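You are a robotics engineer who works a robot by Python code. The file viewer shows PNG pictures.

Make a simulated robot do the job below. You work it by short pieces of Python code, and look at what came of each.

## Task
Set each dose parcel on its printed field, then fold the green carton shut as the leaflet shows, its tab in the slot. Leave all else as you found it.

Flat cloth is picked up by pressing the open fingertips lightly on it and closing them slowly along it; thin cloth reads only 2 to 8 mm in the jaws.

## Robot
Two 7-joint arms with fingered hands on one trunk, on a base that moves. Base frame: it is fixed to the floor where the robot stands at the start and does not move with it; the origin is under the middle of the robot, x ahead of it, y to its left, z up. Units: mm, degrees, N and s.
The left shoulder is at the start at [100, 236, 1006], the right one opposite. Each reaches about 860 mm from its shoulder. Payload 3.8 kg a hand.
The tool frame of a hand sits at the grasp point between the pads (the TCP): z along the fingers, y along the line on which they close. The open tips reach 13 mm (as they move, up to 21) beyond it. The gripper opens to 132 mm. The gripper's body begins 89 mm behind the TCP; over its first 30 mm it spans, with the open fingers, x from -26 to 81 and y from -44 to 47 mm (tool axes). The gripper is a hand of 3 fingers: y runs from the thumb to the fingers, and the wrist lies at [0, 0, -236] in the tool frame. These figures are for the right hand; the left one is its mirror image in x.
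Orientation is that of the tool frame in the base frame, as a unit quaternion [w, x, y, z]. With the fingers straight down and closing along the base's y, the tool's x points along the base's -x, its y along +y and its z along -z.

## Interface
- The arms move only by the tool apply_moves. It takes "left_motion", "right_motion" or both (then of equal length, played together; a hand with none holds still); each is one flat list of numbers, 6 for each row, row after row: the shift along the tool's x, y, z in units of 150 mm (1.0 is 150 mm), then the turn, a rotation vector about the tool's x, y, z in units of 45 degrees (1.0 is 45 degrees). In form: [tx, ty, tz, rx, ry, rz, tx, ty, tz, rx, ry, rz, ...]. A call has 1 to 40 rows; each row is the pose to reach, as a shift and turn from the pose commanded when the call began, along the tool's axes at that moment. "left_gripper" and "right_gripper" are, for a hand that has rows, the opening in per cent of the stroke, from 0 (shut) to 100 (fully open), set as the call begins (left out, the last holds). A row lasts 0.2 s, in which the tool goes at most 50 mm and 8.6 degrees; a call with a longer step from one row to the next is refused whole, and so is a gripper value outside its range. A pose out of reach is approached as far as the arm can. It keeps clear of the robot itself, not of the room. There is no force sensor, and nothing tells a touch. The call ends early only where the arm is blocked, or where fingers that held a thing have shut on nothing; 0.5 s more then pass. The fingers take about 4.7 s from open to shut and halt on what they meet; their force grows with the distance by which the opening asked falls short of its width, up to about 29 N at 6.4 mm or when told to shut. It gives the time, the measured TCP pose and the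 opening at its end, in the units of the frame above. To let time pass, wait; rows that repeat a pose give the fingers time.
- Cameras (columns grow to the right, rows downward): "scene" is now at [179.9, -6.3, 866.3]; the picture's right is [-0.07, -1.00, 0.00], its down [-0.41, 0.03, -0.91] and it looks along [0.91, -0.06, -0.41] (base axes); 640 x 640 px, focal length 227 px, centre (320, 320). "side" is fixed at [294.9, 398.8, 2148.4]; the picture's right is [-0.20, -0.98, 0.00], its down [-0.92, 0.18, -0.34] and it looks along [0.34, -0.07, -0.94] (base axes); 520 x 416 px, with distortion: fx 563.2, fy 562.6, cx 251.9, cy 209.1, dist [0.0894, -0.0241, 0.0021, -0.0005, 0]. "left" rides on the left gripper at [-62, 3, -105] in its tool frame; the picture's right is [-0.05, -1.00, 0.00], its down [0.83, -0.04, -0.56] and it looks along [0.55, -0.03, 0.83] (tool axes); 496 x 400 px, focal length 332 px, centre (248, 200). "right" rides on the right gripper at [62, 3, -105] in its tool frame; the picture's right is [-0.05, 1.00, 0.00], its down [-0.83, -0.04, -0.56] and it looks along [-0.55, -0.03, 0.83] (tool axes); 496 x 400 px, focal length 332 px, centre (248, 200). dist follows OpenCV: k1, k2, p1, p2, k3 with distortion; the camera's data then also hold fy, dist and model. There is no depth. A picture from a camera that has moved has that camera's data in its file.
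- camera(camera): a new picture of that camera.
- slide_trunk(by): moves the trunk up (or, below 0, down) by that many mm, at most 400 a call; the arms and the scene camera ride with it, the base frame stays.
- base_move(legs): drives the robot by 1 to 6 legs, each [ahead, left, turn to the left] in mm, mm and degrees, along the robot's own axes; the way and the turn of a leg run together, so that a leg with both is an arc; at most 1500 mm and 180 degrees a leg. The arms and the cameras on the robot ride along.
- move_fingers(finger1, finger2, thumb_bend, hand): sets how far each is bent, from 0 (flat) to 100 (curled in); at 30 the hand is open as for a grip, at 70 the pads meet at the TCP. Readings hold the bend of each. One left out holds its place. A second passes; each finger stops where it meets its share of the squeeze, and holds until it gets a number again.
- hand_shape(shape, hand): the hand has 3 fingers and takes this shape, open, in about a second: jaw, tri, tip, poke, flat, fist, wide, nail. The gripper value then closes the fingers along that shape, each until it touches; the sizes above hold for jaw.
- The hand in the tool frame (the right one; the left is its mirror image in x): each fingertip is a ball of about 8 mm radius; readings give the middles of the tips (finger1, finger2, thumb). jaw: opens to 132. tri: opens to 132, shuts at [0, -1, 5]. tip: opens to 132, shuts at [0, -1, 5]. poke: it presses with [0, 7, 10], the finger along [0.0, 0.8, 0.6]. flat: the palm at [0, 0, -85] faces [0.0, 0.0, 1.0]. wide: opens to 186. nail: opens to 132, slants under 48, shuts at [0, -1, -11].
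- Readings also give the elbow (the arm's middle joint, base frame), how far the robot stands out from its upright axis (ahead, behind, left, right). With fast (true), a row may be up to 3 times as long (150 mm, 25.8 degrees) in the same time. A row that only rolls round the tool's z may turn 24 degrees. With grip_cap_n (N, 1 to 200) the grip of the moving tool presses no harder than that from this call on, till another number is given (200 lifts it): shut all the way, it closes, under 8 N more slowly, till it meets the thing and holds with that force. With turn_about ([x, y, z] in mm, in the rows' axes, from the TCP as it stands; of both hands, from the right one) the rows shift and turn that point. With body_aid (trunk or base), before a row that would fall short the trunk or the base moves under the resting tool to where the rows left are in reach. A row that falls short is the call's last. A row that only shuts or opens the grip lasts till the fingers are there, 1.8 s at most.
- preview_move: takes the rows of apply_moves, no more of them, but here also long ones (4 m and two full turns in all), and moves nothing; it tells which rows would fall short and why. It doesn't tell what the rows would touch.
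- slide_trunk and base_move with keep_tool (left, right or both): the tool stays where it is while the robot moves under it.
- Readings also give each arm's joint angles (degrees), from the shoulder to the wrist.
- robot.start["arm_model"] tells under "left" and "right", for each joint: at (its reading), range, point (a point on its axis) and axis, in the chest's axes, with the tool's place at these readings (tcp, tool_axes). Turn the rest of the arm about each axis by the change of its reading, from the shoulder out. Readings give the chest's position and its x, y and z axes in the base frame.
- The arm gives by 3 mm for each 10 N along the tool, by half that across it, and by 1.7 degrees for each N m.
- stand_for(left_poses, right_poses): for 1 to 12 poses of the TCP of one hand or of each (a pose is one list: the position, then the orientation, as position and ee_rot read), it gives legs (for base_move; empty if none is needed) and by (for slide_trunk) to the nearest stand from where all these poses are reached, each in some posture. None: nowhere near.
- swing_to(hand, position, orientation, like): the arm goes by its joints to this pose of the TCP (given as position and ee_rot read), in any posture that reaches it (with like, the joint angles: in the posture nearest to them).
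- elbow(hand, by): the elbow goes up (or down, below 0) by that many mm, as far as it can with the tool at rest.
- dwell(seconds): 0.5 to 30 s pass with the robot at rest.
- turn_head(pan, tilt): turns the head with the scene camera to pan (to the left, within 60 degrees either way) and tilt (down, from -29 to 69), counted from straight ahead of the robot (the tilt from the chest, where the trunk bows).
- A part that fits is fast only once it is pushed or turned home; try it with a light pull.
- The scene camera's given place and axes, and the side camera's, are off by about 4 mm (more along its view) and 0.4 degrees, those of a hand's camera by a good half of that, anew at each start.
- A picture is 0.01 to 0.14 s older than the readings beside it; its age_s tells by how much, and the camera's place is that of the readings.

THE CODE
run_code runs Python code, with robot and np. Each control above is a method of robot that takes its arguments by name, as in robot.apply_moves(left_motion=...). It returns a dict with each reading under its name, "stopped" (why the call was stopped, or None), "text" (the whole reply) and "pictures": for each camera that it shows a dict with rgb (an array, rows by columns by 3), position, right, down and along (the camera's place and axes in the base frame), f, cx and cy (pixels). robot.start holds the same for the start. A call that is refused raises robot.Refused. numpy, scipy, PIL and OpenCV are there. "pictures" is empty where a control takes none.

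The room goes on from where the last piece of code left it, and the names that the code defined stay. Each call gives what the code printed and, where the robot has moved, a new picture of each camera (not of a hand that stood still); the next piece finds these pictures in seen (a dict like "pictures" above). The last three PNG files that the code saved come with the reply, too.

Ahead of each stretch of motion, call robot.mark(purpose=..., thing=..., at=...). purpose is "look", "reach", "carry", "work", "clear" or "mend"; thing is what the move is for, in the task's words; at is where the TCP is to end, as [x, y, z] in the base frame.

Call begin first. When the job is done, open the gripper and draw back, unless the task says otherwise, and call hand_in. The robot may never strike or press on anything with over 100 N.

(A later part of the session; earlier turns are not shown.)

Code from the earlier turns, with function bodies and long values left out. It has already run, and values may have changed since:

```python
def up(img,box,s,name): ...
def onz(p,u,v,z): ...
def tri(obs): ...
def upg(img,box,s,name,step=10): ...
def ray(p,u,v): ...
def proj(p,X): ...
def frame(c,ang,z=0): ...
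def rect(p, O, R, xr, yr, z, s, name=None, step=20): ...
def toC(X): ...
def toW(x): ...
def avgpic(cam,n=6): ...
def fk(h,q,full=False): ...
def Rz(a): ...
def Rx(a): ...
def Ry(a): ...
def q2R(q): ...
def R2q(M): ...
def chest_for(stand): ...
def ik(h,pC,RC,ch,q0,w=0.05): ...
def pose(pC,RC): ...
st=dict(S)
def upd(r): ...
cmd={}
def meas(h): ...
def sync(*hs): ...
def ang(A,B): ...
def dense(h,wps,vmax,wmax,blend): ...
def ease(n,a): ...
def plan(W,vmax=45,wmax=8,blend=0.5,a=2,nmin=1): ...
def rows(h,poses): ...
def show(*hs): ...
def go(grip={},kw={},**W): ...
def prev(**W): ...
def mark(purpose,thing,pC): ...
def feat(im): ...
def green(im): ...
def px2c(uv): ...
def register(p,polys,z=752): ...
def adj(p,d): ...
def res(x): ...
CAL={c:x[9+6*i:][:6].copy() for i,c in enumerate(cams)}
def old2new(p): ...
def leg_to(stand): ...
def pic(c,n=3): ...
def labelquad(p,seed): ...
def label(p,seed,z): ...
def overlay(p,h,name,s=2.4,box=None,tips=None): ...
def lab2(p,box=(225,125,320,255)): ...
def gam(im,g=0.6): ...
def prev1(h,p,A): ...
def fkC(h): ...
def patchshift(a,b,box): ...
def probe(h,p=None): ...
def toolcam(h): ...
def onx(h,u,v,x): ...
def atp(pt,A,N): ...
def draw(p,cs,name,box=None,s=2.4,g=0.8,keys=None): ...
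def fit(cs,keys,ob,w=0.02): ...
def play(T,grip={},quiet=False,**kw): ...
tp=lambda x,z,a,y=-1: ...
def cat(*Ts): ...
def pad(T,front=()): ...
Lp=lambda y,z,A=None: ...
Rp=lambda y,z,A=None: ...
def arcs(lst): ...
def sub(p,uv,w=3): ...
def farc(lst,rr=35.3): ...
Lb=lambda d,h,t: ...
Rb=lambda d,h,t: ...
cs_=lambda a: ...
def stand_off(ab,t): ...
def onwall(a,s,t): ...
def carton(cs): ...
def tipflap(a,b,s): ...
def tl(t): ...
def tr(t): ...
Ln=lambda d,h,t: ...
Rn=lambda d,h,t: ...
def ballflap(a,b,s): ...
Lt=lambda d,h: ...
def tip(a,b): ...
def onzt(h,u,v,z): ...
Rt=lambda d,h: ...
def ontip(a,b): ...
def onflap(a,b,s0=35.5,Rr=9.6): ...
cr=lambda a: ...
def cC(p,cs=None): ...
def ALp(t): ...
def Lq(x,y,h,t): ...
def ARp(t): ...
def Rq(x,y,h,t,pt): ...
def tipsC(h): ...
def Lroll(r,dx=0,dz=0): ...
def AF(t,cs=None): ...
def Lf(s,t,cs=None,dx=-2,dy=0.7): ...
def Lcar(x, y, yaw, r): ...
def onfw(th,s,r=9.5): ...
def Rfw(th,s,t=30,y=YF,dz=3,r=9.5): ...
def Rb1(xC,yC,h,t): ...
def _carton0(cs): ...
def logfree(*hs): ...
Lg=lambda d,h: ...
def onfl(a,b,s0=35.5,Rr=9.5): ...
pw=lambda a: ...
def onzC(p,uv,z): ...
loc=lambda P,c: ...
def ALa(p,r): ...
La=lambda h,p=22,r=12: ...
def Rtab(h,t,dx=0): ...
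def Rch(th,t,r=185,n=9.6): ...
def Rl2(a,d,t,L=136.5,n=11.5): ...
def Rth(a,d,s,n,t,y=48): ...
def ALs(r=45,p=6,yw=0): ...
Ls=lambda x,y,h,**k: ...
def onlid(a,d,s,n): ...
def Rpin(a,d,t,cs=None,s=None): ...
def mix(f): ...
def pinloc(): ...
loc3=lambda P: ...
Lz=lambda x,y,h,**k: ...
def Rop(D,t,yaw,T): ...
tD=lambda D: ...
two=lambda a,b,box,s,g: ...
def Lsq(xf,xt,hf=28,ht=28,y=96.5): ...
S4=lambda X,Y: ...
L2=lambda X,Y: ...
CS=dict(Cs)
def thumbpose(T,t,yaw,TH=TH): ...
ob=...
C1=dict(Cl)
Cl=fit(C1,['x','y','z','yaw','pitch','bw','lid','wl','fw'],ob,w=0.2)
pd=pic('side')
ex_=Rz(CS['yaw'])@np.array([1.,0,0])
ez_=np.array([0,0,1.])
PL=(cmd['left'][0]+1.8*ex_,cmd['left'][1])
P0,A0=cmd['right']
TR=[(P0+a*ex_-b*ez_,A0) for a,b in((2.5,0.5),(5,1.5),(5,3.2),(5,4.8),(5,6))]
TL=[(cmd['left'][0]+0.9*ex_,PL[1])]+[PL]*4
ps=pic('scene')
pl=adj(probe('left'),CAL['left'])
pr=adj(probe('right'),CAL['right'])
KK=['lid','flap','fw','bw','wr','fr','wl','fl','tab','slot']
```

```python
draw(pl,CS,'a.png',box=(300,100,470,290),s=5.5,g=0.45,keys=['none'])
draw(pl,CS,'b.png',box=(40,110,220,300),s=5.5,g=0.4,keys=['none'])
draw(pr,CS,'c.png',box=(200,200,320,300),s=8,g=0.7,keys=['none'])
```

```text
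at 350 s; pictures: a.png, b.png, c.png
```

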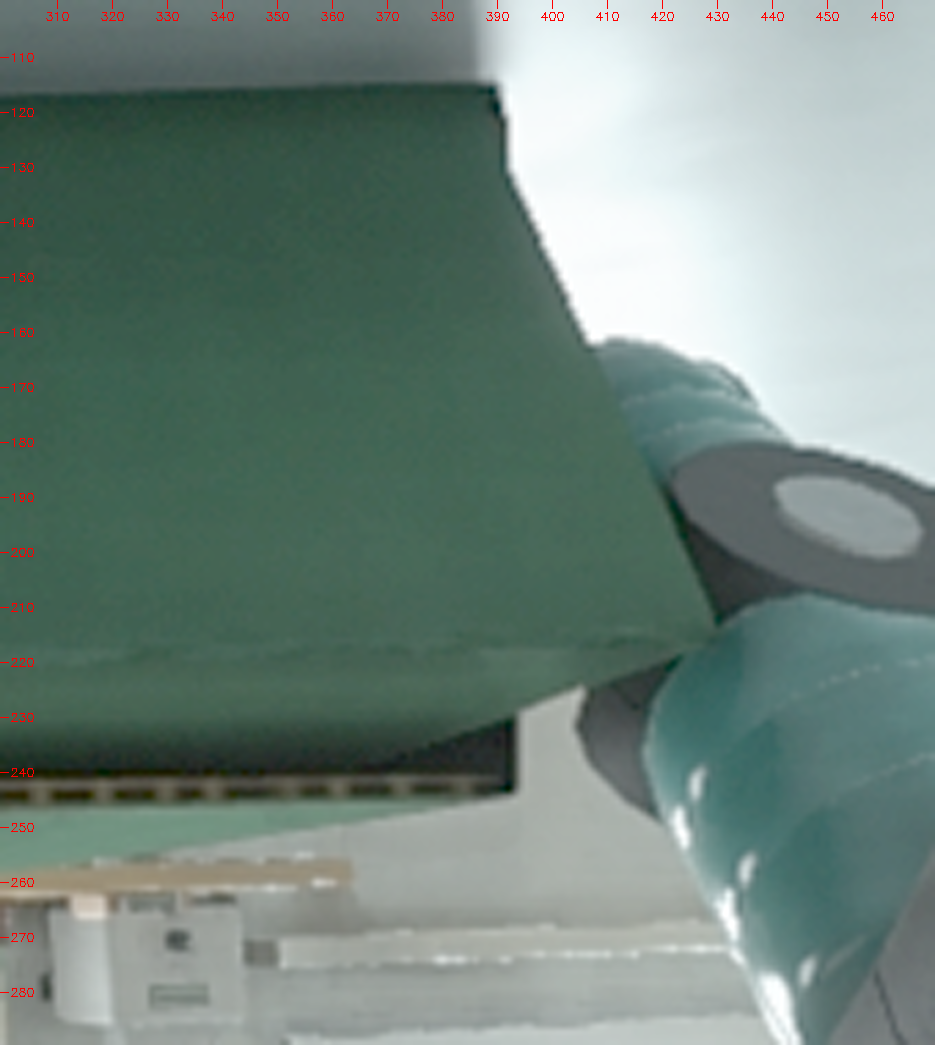

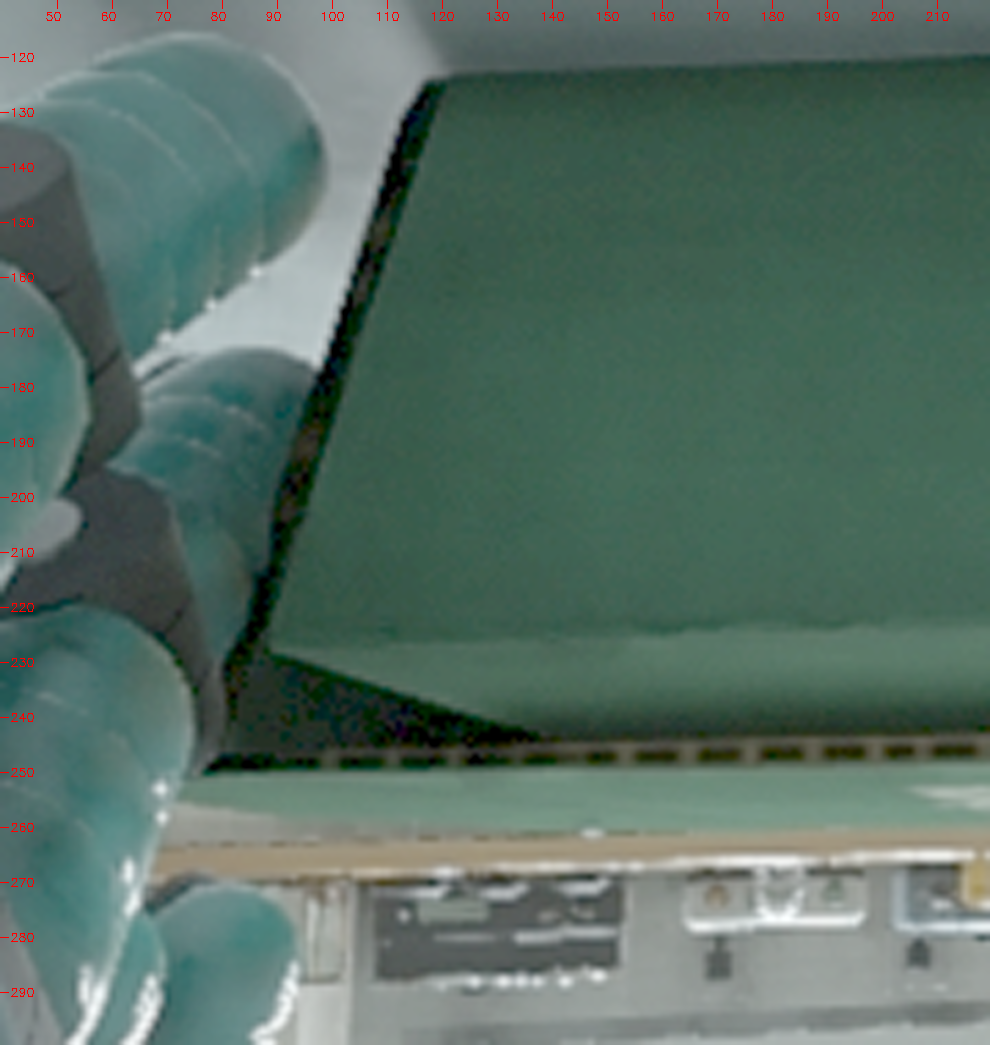

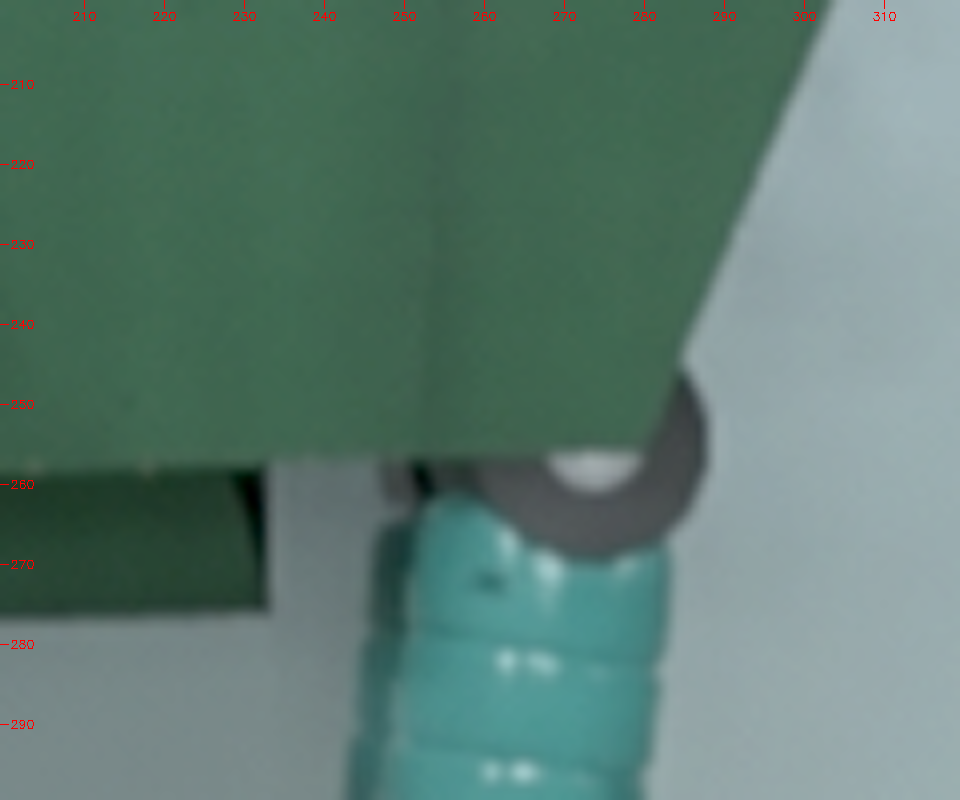

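```python
ob=[(pl,'wl',0,(121,123.5)),(pl,'wl',3,(386,115)),(pl,'wl',1,(88.5,228)),(pl,'wl',2,(430.5,214.5)),(pl,'bw',2,(392,241.5)),(pl,'bw',3,(389.5,116)),(pl,'fw',2,(78.5,246.5)),(pl,'fw',3,(117,124.5)),(pl,'lid',2,(77,248.3))]
C1=dict(Cl);C1.update(bw=97,lid=83,fw=80,wl=62);Cl=fit(C1,['x','y','z','yaw','pitch','bw','lid','wl','fw'],ob[:-1],w=0.2)
print(proj(pl,toW(carton(Cl)['lid'][2])))
obs=[(ps,'fw',0,S4(772,400)),(ps,'slot',1,S4(513,334)),(ps,'slot',2,S4(353,329)),(ps,'tab',2,S4(520,329)),(ps,'tab',3,S4(393,325)),(ps,'tab',0,S4(551,279)),(ps,'tab',5,S4(371,275)),(ps,'wr',1,S4(900,292))]
C1=dict(CS);C1.update(bw=Cl['bw'],fw=Cl['fw'],lid=83,x=-28);Cs=fit(C1,['x','y','yaw','lid','wr'],obs,w=0.3)
obr=[(pr,'flap',4,(280,255.5)),(pr,'flap',3,(333,133)),(pr,'wl',1,(233,275.5))]
C1=dict(Cs);Cr=fit(C1,['x','y','yaw','bw','lid','wl'],obr,w=0.3)
draw(pl,Cl,'b.png',s=2.2,g=0.5,keys=KK);draw(pr,Cr,'c.png',s=2.2,keys=KK)
```

```text
{'x': -31.9, 'y': -7.6, 'yaw': -12.7, 'flap': 0, 'tab': 89, 'wr': 54.8, 'fr': 108, 'wl': 63.4, 'fl': 107.5, 'roll': 0, 'fw': 76.1, 'bw': 96.8, 'lid': 83.0, 'z': 759.8, 'pitch': 0.0} rms 0.97
[[ 90.3 251.7]]
{'x': -29.4, 'y': -9.0, 'yaw': -10.5, 'flap': 0, 'tab': 89, 'wr': 49.7, 'fr': 114, 'wl': 63, 'fl': 110, 'roll': 0, 'fw': 76.1, 'bw': 96.8, 'lid': 84.1} rms 0.82
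{'x': -30.7, 'y': -10.8, 'yaw': -12.3, 'flap': 0, 'tab': 89, 'wr': 49.7, 'fr': 114, 'wl': 70.0, 'fl': 110, 'roll': 0, 'fw': 76.1, 'bw': 98.2, 'lid': 83.1} rms 0.64
at 350 s; pictures: b.png, c.png
```

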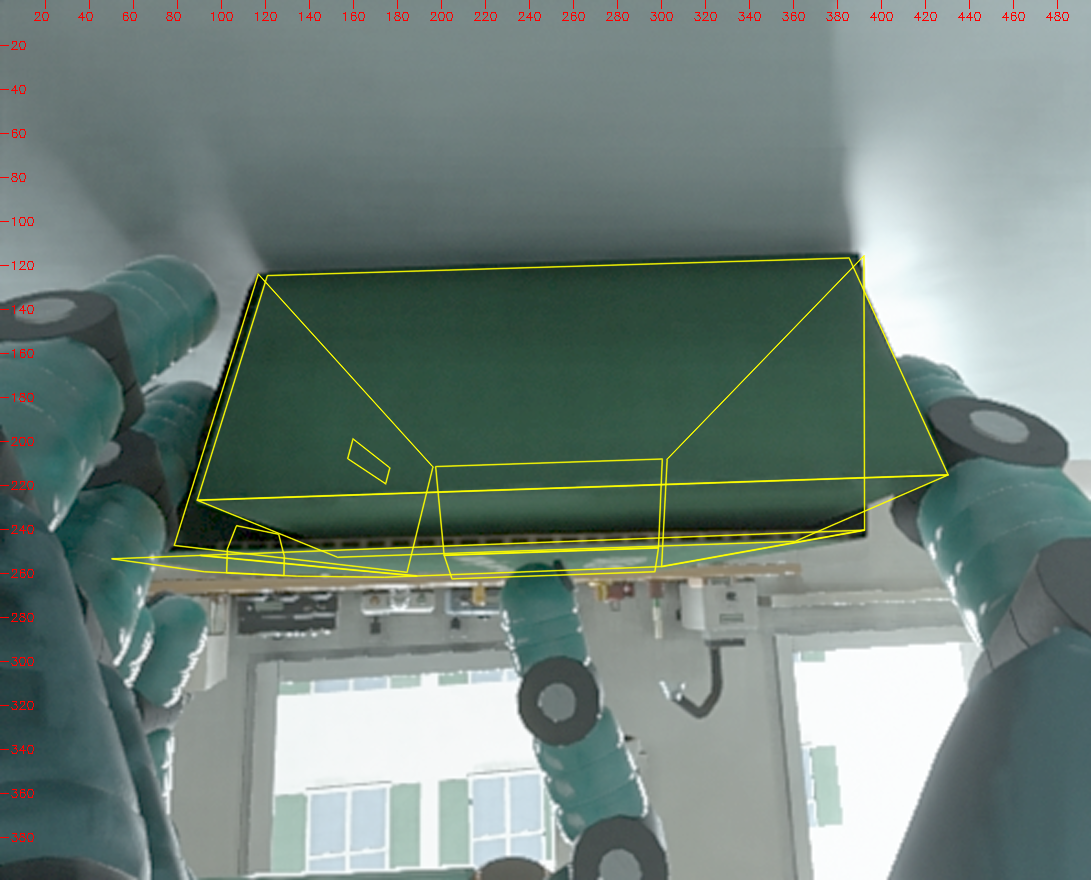

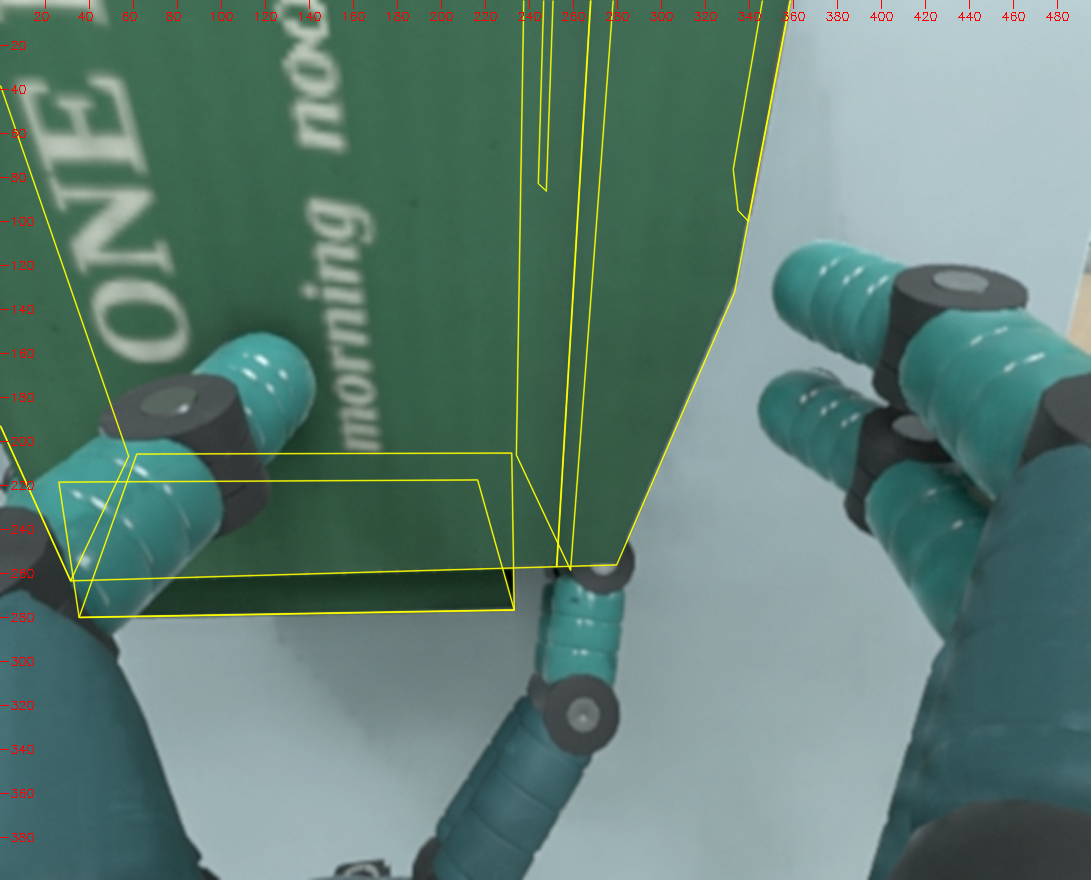

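```python
CS.update(x=-30.3,y=-9,yaw=-11.7,bw=97,lid=83,fw=77,wl=63.5)
ex_=Rz(CS['yaw'])@np.array([1.,0,0])
PL=(cmd['left'][0]+2.0*ex_,cmd['left'][1])
P0,A0=cmd['right']
mark('work','green carton front wall',PL[0])
TR=[(P0+b*ez_,A0) for b in(2.0,2.6,2.0,0.8,0.0)]
TL=[(cmd['left'][0]+1.0*ex_,PL[1])]+[PL]*4
play({'left':TL,'right':TR},grip={'left':80.1})
ps=pic('scene');pl=adj(probe('left'),CAL['left']);pr=adj(probe('right'),CAL['right'])
CS.update(fw=85)
draw(ps,CS,'a.png',box=(280,220,560,440),s=4,keys=KK)
draw(pl,CS,'b.png',box=(40,100,460,300),s=3,g=0.4,keys=['none'])
draw(pr,CS,'c.png',box=(200,200,320,300),s=8,g=0.7,keys=['none'])
```

```text
left pos [ -8.7  90.2 784.6] err [ 0.9 -1.2  1.1] ang 0.2 gap 102.9 q [113.3, 59.7, -85.5, 98.1, -52.0, 44.9, 27.8]
right pos [-73.8  44.4 823.7] err [-1.4 -1.   2.3] ang 0.5 gap 77.8 q [113.6, 53.1, -64.4, 112.1, 97.0, -97.0, -87.4]
  cmd [ -9.6  91.4 783.5] read [ 0.9 -1.2  1.1] fk [ 1.9  0.3 -0.3] cam [ 0.5  0.1 -0.2] tips [[-11.7, 58.4, 5.9], [11.9, 60.5, 6.7], [0.2, -58.6, 5.5]] [40.0, 38.0, 40.0]
  cmd [-72.4  45.4 821.4] read [-1.4 -1.   2.3] fk [1.2 0.5 1.1] cam [-1.6  0.   1.6] tips [[12.4, 47.0, 5.5], [-12.5, 46.5, 5.0], [0.4, -46.6, 4.2]] [47.0, 46.0, 47.0]
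at 352 s; pictures: scene, left, side, a.png, b.png, c.png
```

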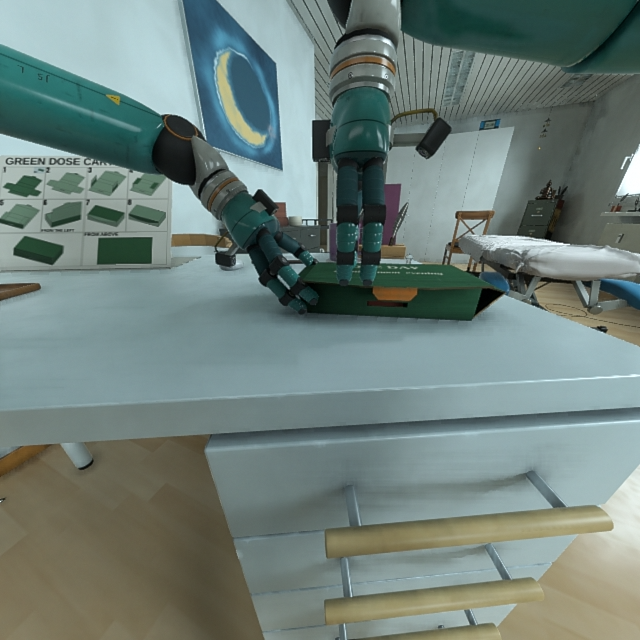

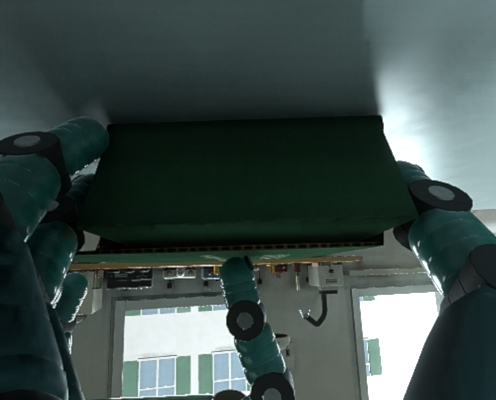

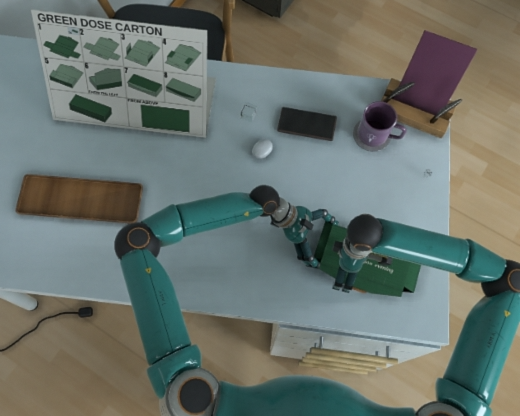

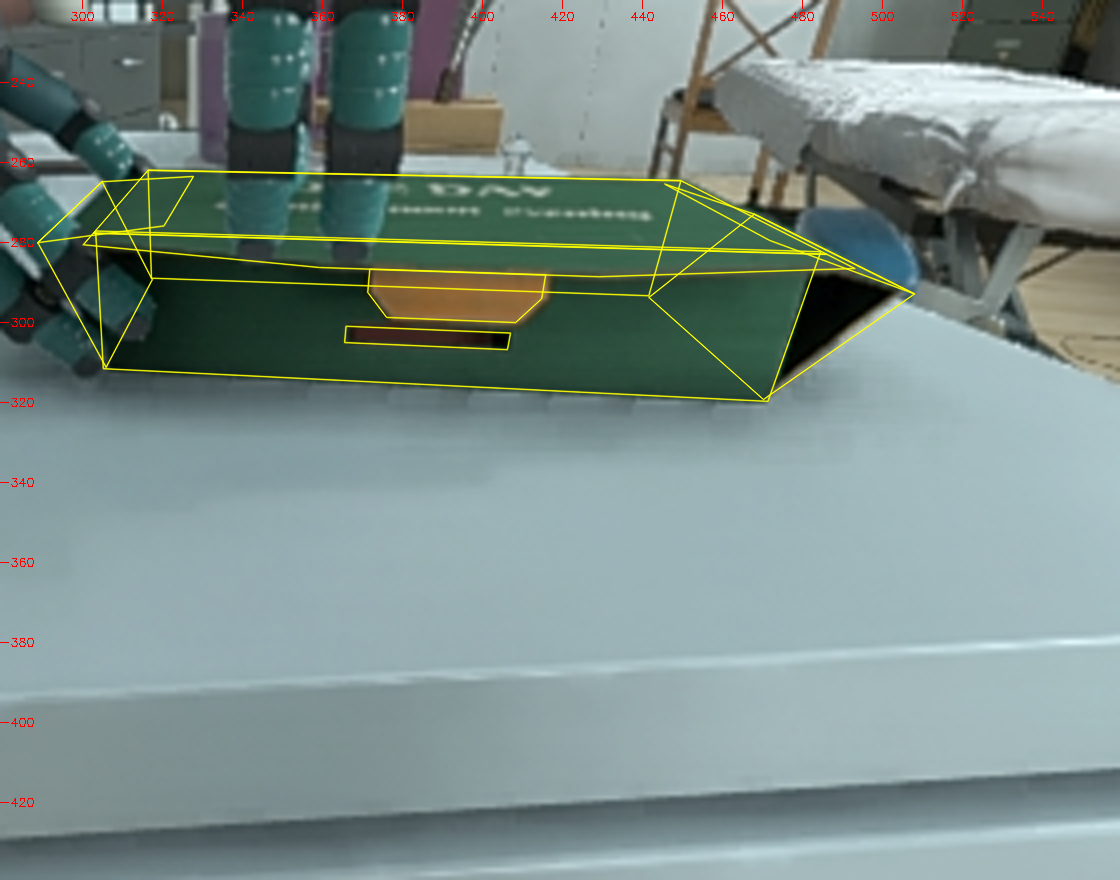

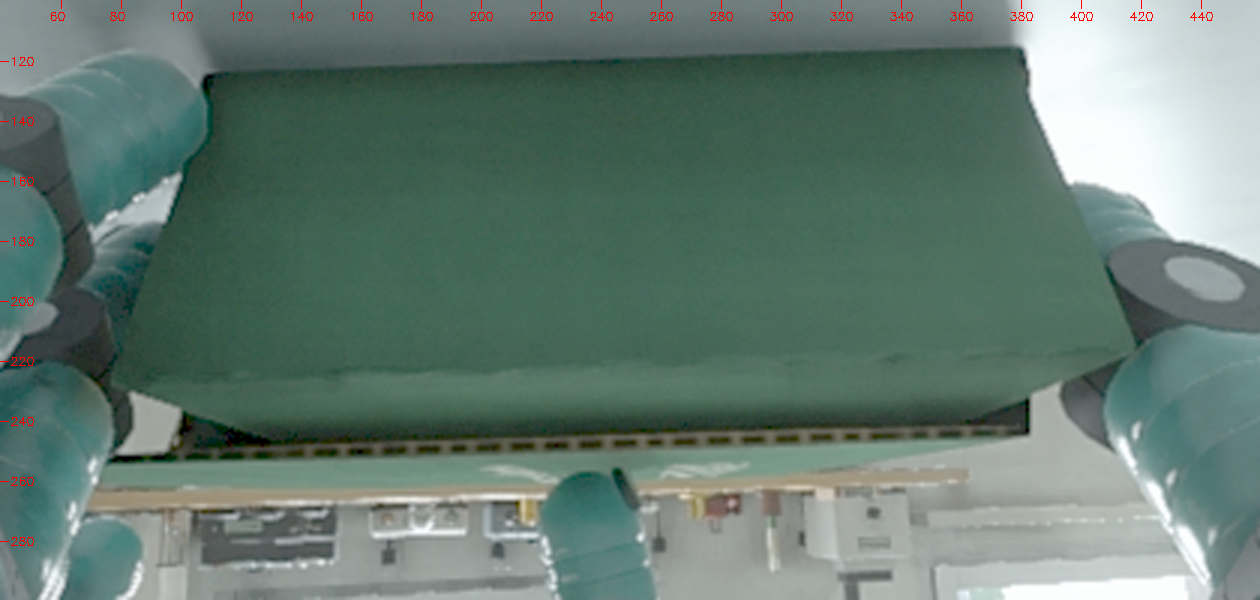

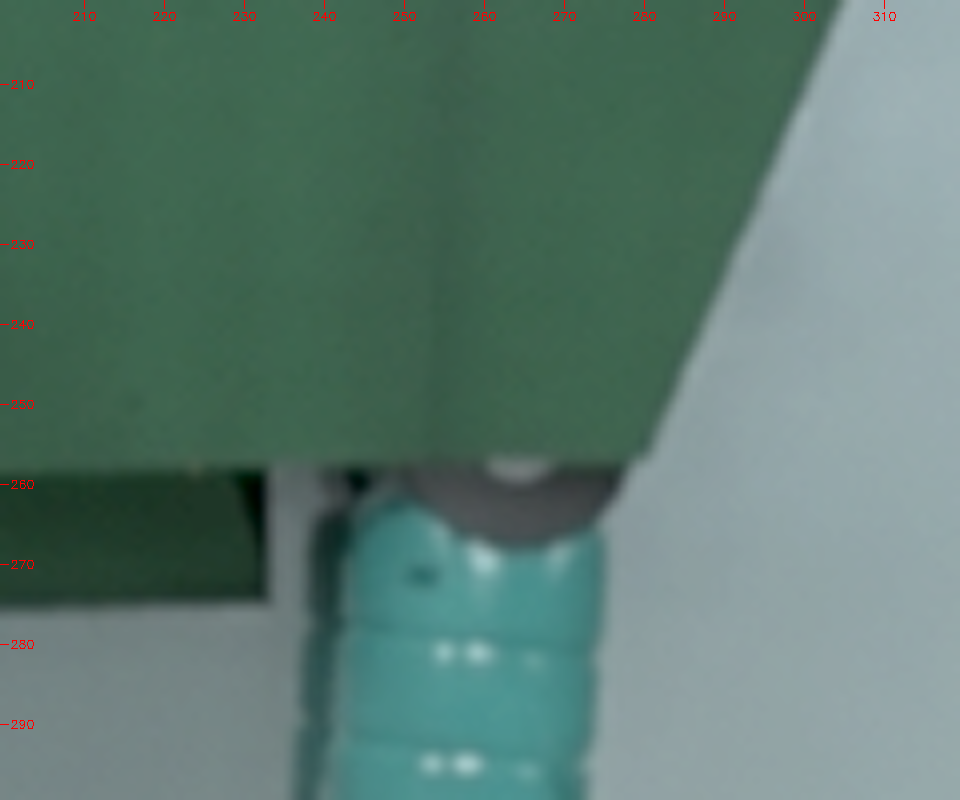

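```python
ob=[(pl,'wl',0,(111.5,124)),(pl,'wl',3,(377,115.5)),(pl,'wl',1,(77.5,227)),(pl,'wl',2,(418.5,214.5)),(pl,'bw',2,(381,242.5)),(pl,'bw',3,(380.5,116)),(pl,'fw',2,(101,249))]
C1=dict(Cl);C1.update(fw=89);Cl=fit(C1,['x','y','z','yaw','pitch','bw','wl','fw'],ob,w=0.2)
CS.update(fw=89,lid=82.4)
mark('reach','green carton lid flap',cmd['right'][0])
r=upd(robot.move_fingers(finger1=59.5,finger2=59.5,hand='right'));print(r.get('stopped'))
pr=adj(probe('right'),CAL['right']);ps=pic('scene')
print([loc3(t) for t in tipsC('right')],[loc3(t) for t in tipsC('left')])
draw(ps,CS,'a.png',box=(280,220,560,440),s=4,keys=KK)
draw(pr,CS,'c.png',s=2.2,keys=KK)
```

```text
{'x': -31.3, 'y': -8.1, 'yaw': -12.6, 'flap': 0, 'tab': 89, 'wr': 54.8, 'fr': 108, 'wl': 63.4, 'fl': 107.5, 'roll': 0, 'fw': 90.2, 'bw': 97.1, 'lid': 83.0, 'z': 758.5, 'pitch': 0.1} rms 1.02
None
  cmd [-72.4  45.4 821.4] read [-0.9  0.3  2.1] fk [2.  0.4 1.1] cam [-0.1 -0.7  0.9] tips [[12.6, 26.9, 5.0], [-12.1, 26.0, 6.5], [0.0, -46.1, 4.4]] [59.0, 59.0, 48.0]
[array([-78.3,  29.9,  61.7]), array([-79.5,  54.6,  60.2]), array([-6.6, 48.4, 57.9])] [array([-57.2, 109.5,  10.7]), array([-62.6,  93.9,  28.6]), array([58. , 95.5, 27.8])]
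at 353 s; pictures: scene, right, side, a.png, c.png
```

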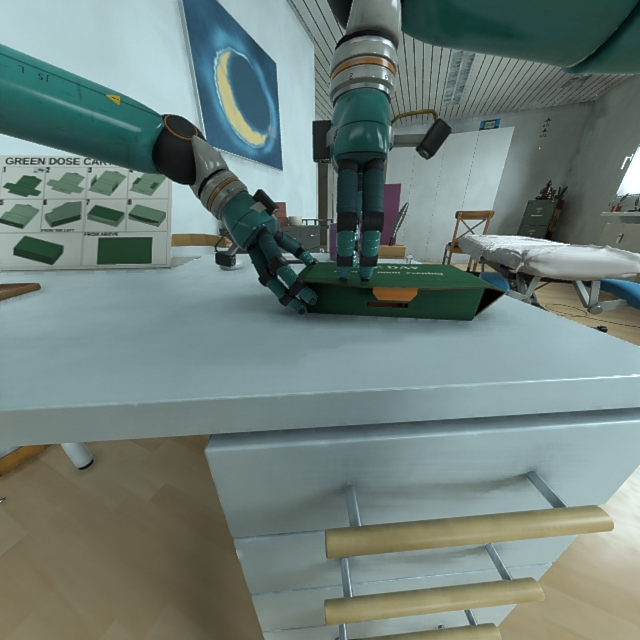

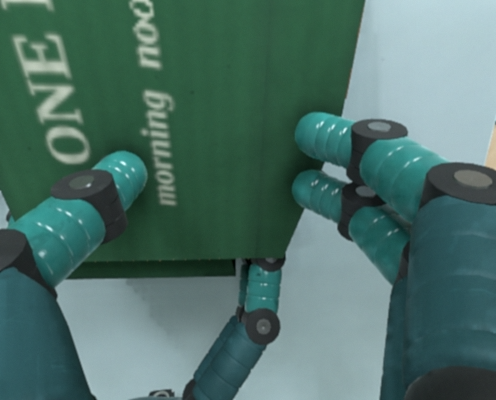

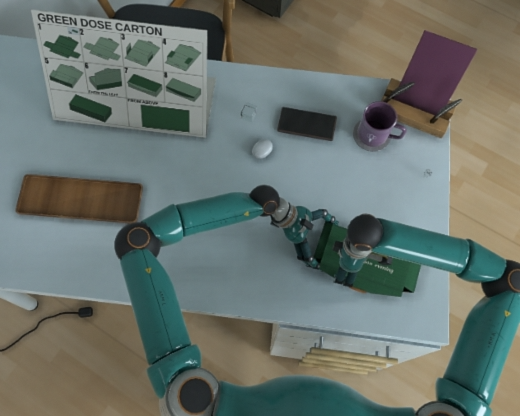

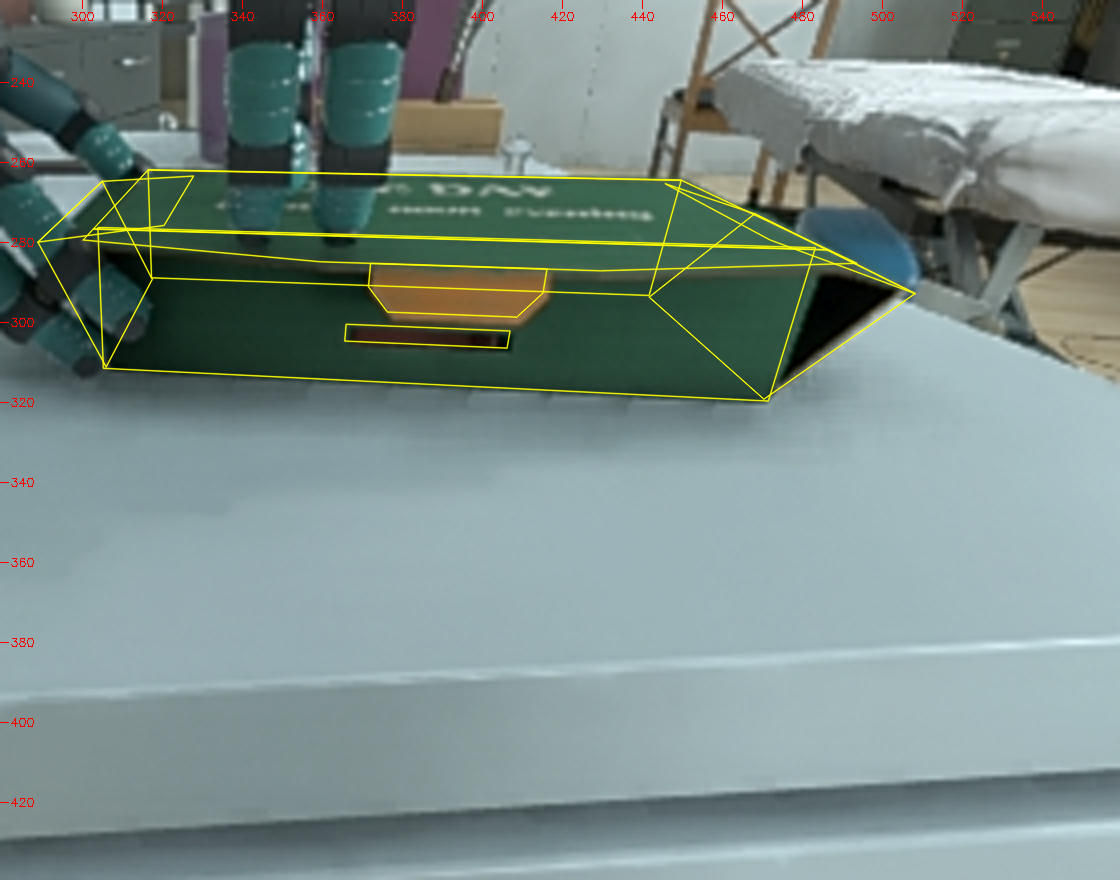

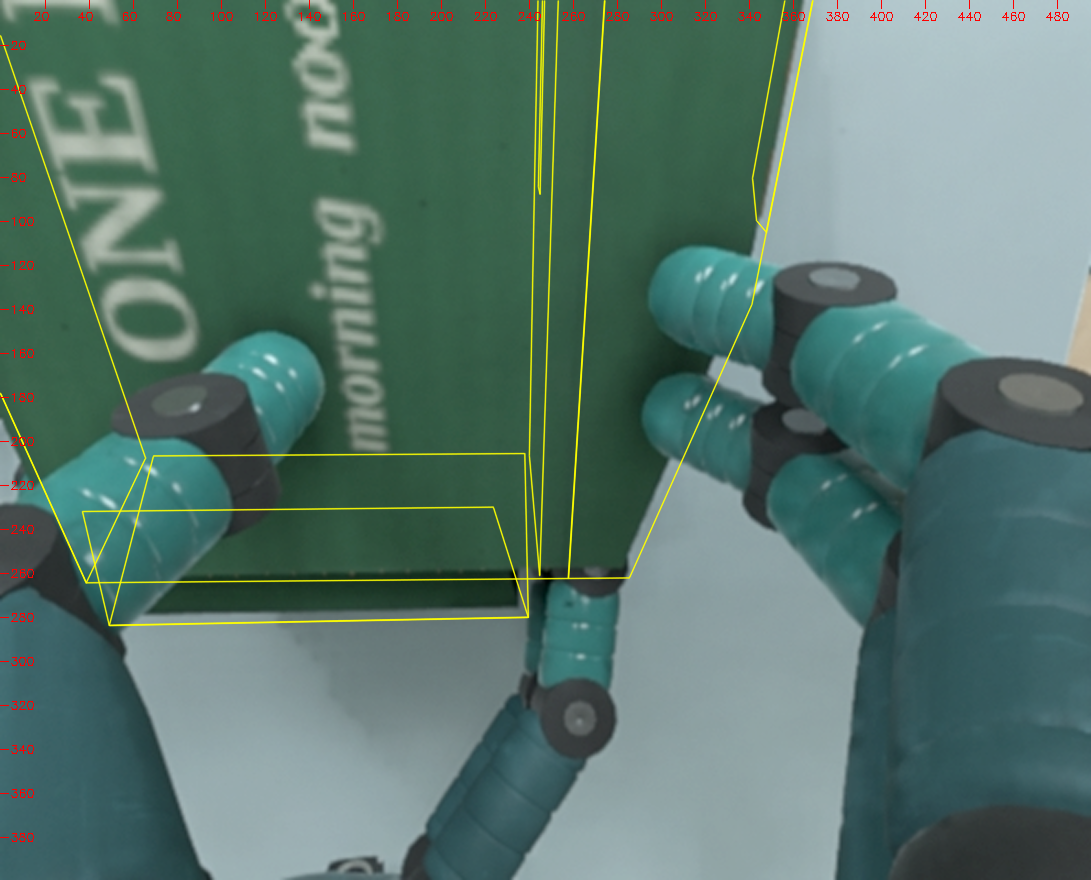

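```python
T0=tipsC('right')[2];TH=np.array(st['right_fingertips'][2])
fs=[0,0,0,0.04,0.1,0.2,0.33,0.46,0.59,0.72,0.84,0.94,1.0]
TR=[thumbpose(T0-2*f*ex_,-3.5+23.5*f,-7-4.5*min(1,f*2),TH) for f in fs]
PL0,AL0=cmd['left']
sh=[0,2,5,8,11,13]+[13]*7
TL=[(PL0-s*ex_,AL0) for s in sh]
mark('work','green carton lid flap',TR[-1][0])
play({'left':TL,'right':TR},grip={'left':100})
ps=pic('scene');pl=adj(probe('left'),CAL['left']);pr=adj(probe('right'),CAL['right'])
print([loc3(t) for t in tipsC('right')],[loc3(t) for t in tipsC('left')])
CS['flap']=66
draw(ps,CS,'a.png',box=(280,220,560,440),s=4,keys=['none'])
Cl['flap']=66
draw(pl,Cl,'b.png',s=2.2,g=0.5,keys=['fw','flap','tab','slot'])
```

```text
left pos [-22.7  93.5 784.2] err [-0.3 -0.6  0.7] ang 0.7 gap 131.5 q [114.3, 61.3, -87.6, 101.6, -52.5, 42.2, 28.7]
right pos [-80.9  49.9 815.3] err [-8.   0.7 12.8] ang 1.2 gap 48.9 q [117.1, 50.9, -71.0, 128.6, 77.4, -98.6, -66.1]
  cmd [-22.3  94.  783.5] read [-0.3 -0.6  0.7] fk [ 3.1  0.4 -2.2] cam [-1.  -0.4 -0.3] tips [[-11.3, 74.6, 4.5], [12.1, 73.7, 4.8], [-0.4, -74.4, 4.2]] [29.0, 30.0, 30.0]
  cmd [-72.9  49.1 802.5] read [-8.   0.7 12.8] fk [-5.4  1.1 10.1] cam [-3.2 -0.9  7. ] tips [[11.3, 20.1, 1.6], [-12.5, 21.1, 3.1], [-1.0, -43.7, 3.9]] [64.0, 63.0, 49.0]
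[array([-71.8,  36.9,  37.8]), array([-72.3,  60.7,  36.1]), array([-11.1,  49.4,  57.5])] [array([-86.4, 111. ,  10.8]), array([-87.5,  94.2,  27.1]), array([61.1, 96.1, 29.2])]
at 357 s; pictures: scene, right, left, side, a.png, b.png
```

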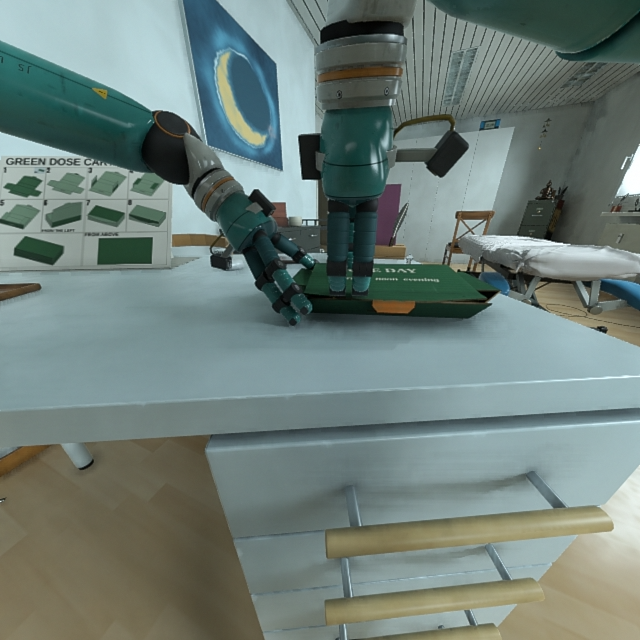

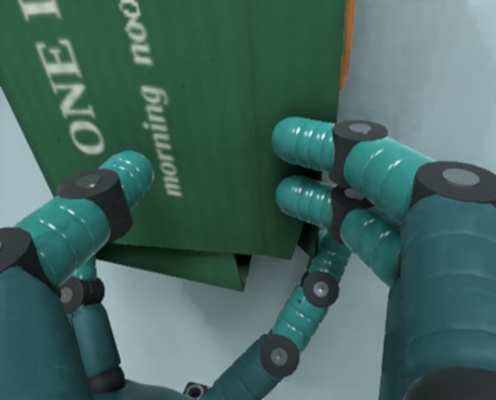

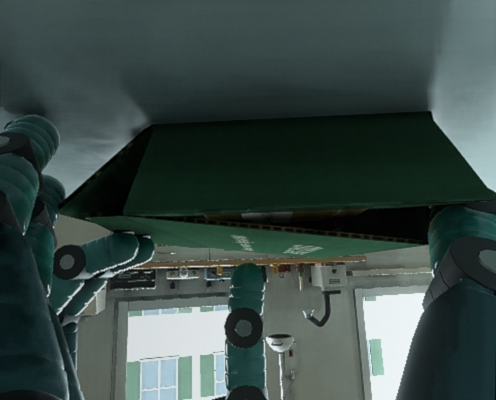

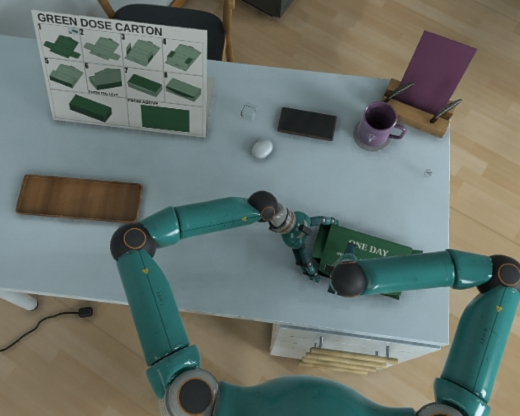

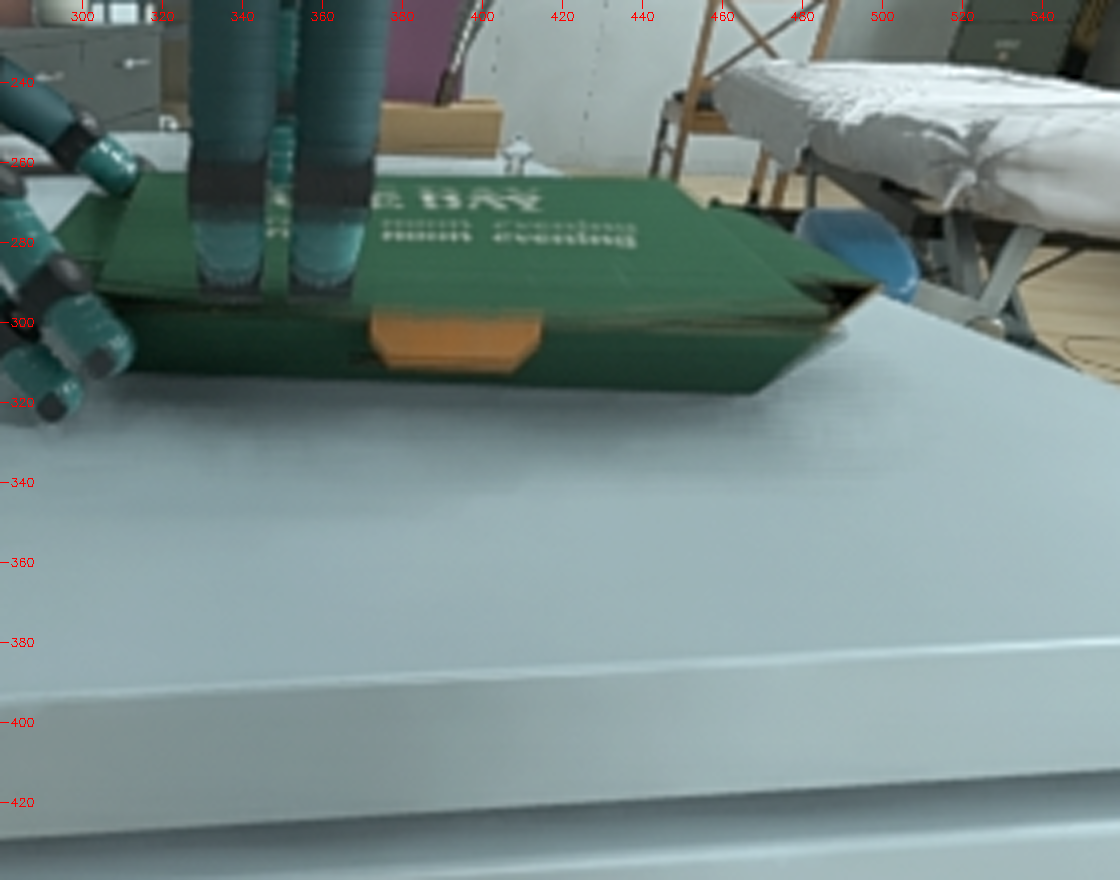

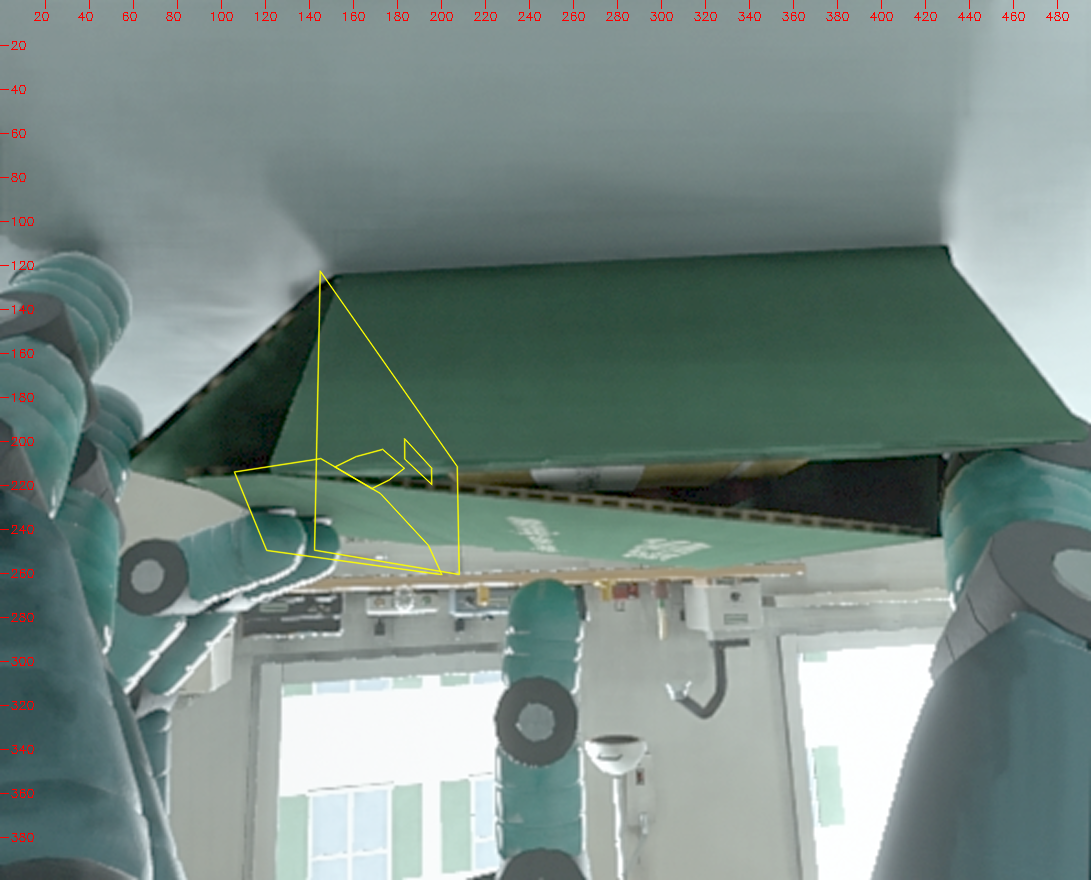

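```python
r=robot.camera(camera='right');print(r['text'][:1500])
ps=pic('scene');pl=pic('left');pr=adj(probe('right'),CAL['right'])
draw(ps,CS,'a.png',box=(280,220,560,440),s=4,keys=['none'])
draw(pl,Cl,'b.png',s=2.2,g=0.5,keys=['none'])
draw(pr,CS,'c.png',s=2.2,keys=['none'])
```

```text
taken
  cmd [-72.9  49.1 802.5] read [-8.   0.7 12.8] fk [-5.4  1.1 10.1] cam [-3.2 -0.9  7. ] tips [[11.3, 20.1, 1.6], [-12.5, 21.1, 3.1], [-1.0, -43.7, 3.9]] [64.0, 63.0, 49.0]
at 357 s; pictures: a.png, b.png, c.png
```

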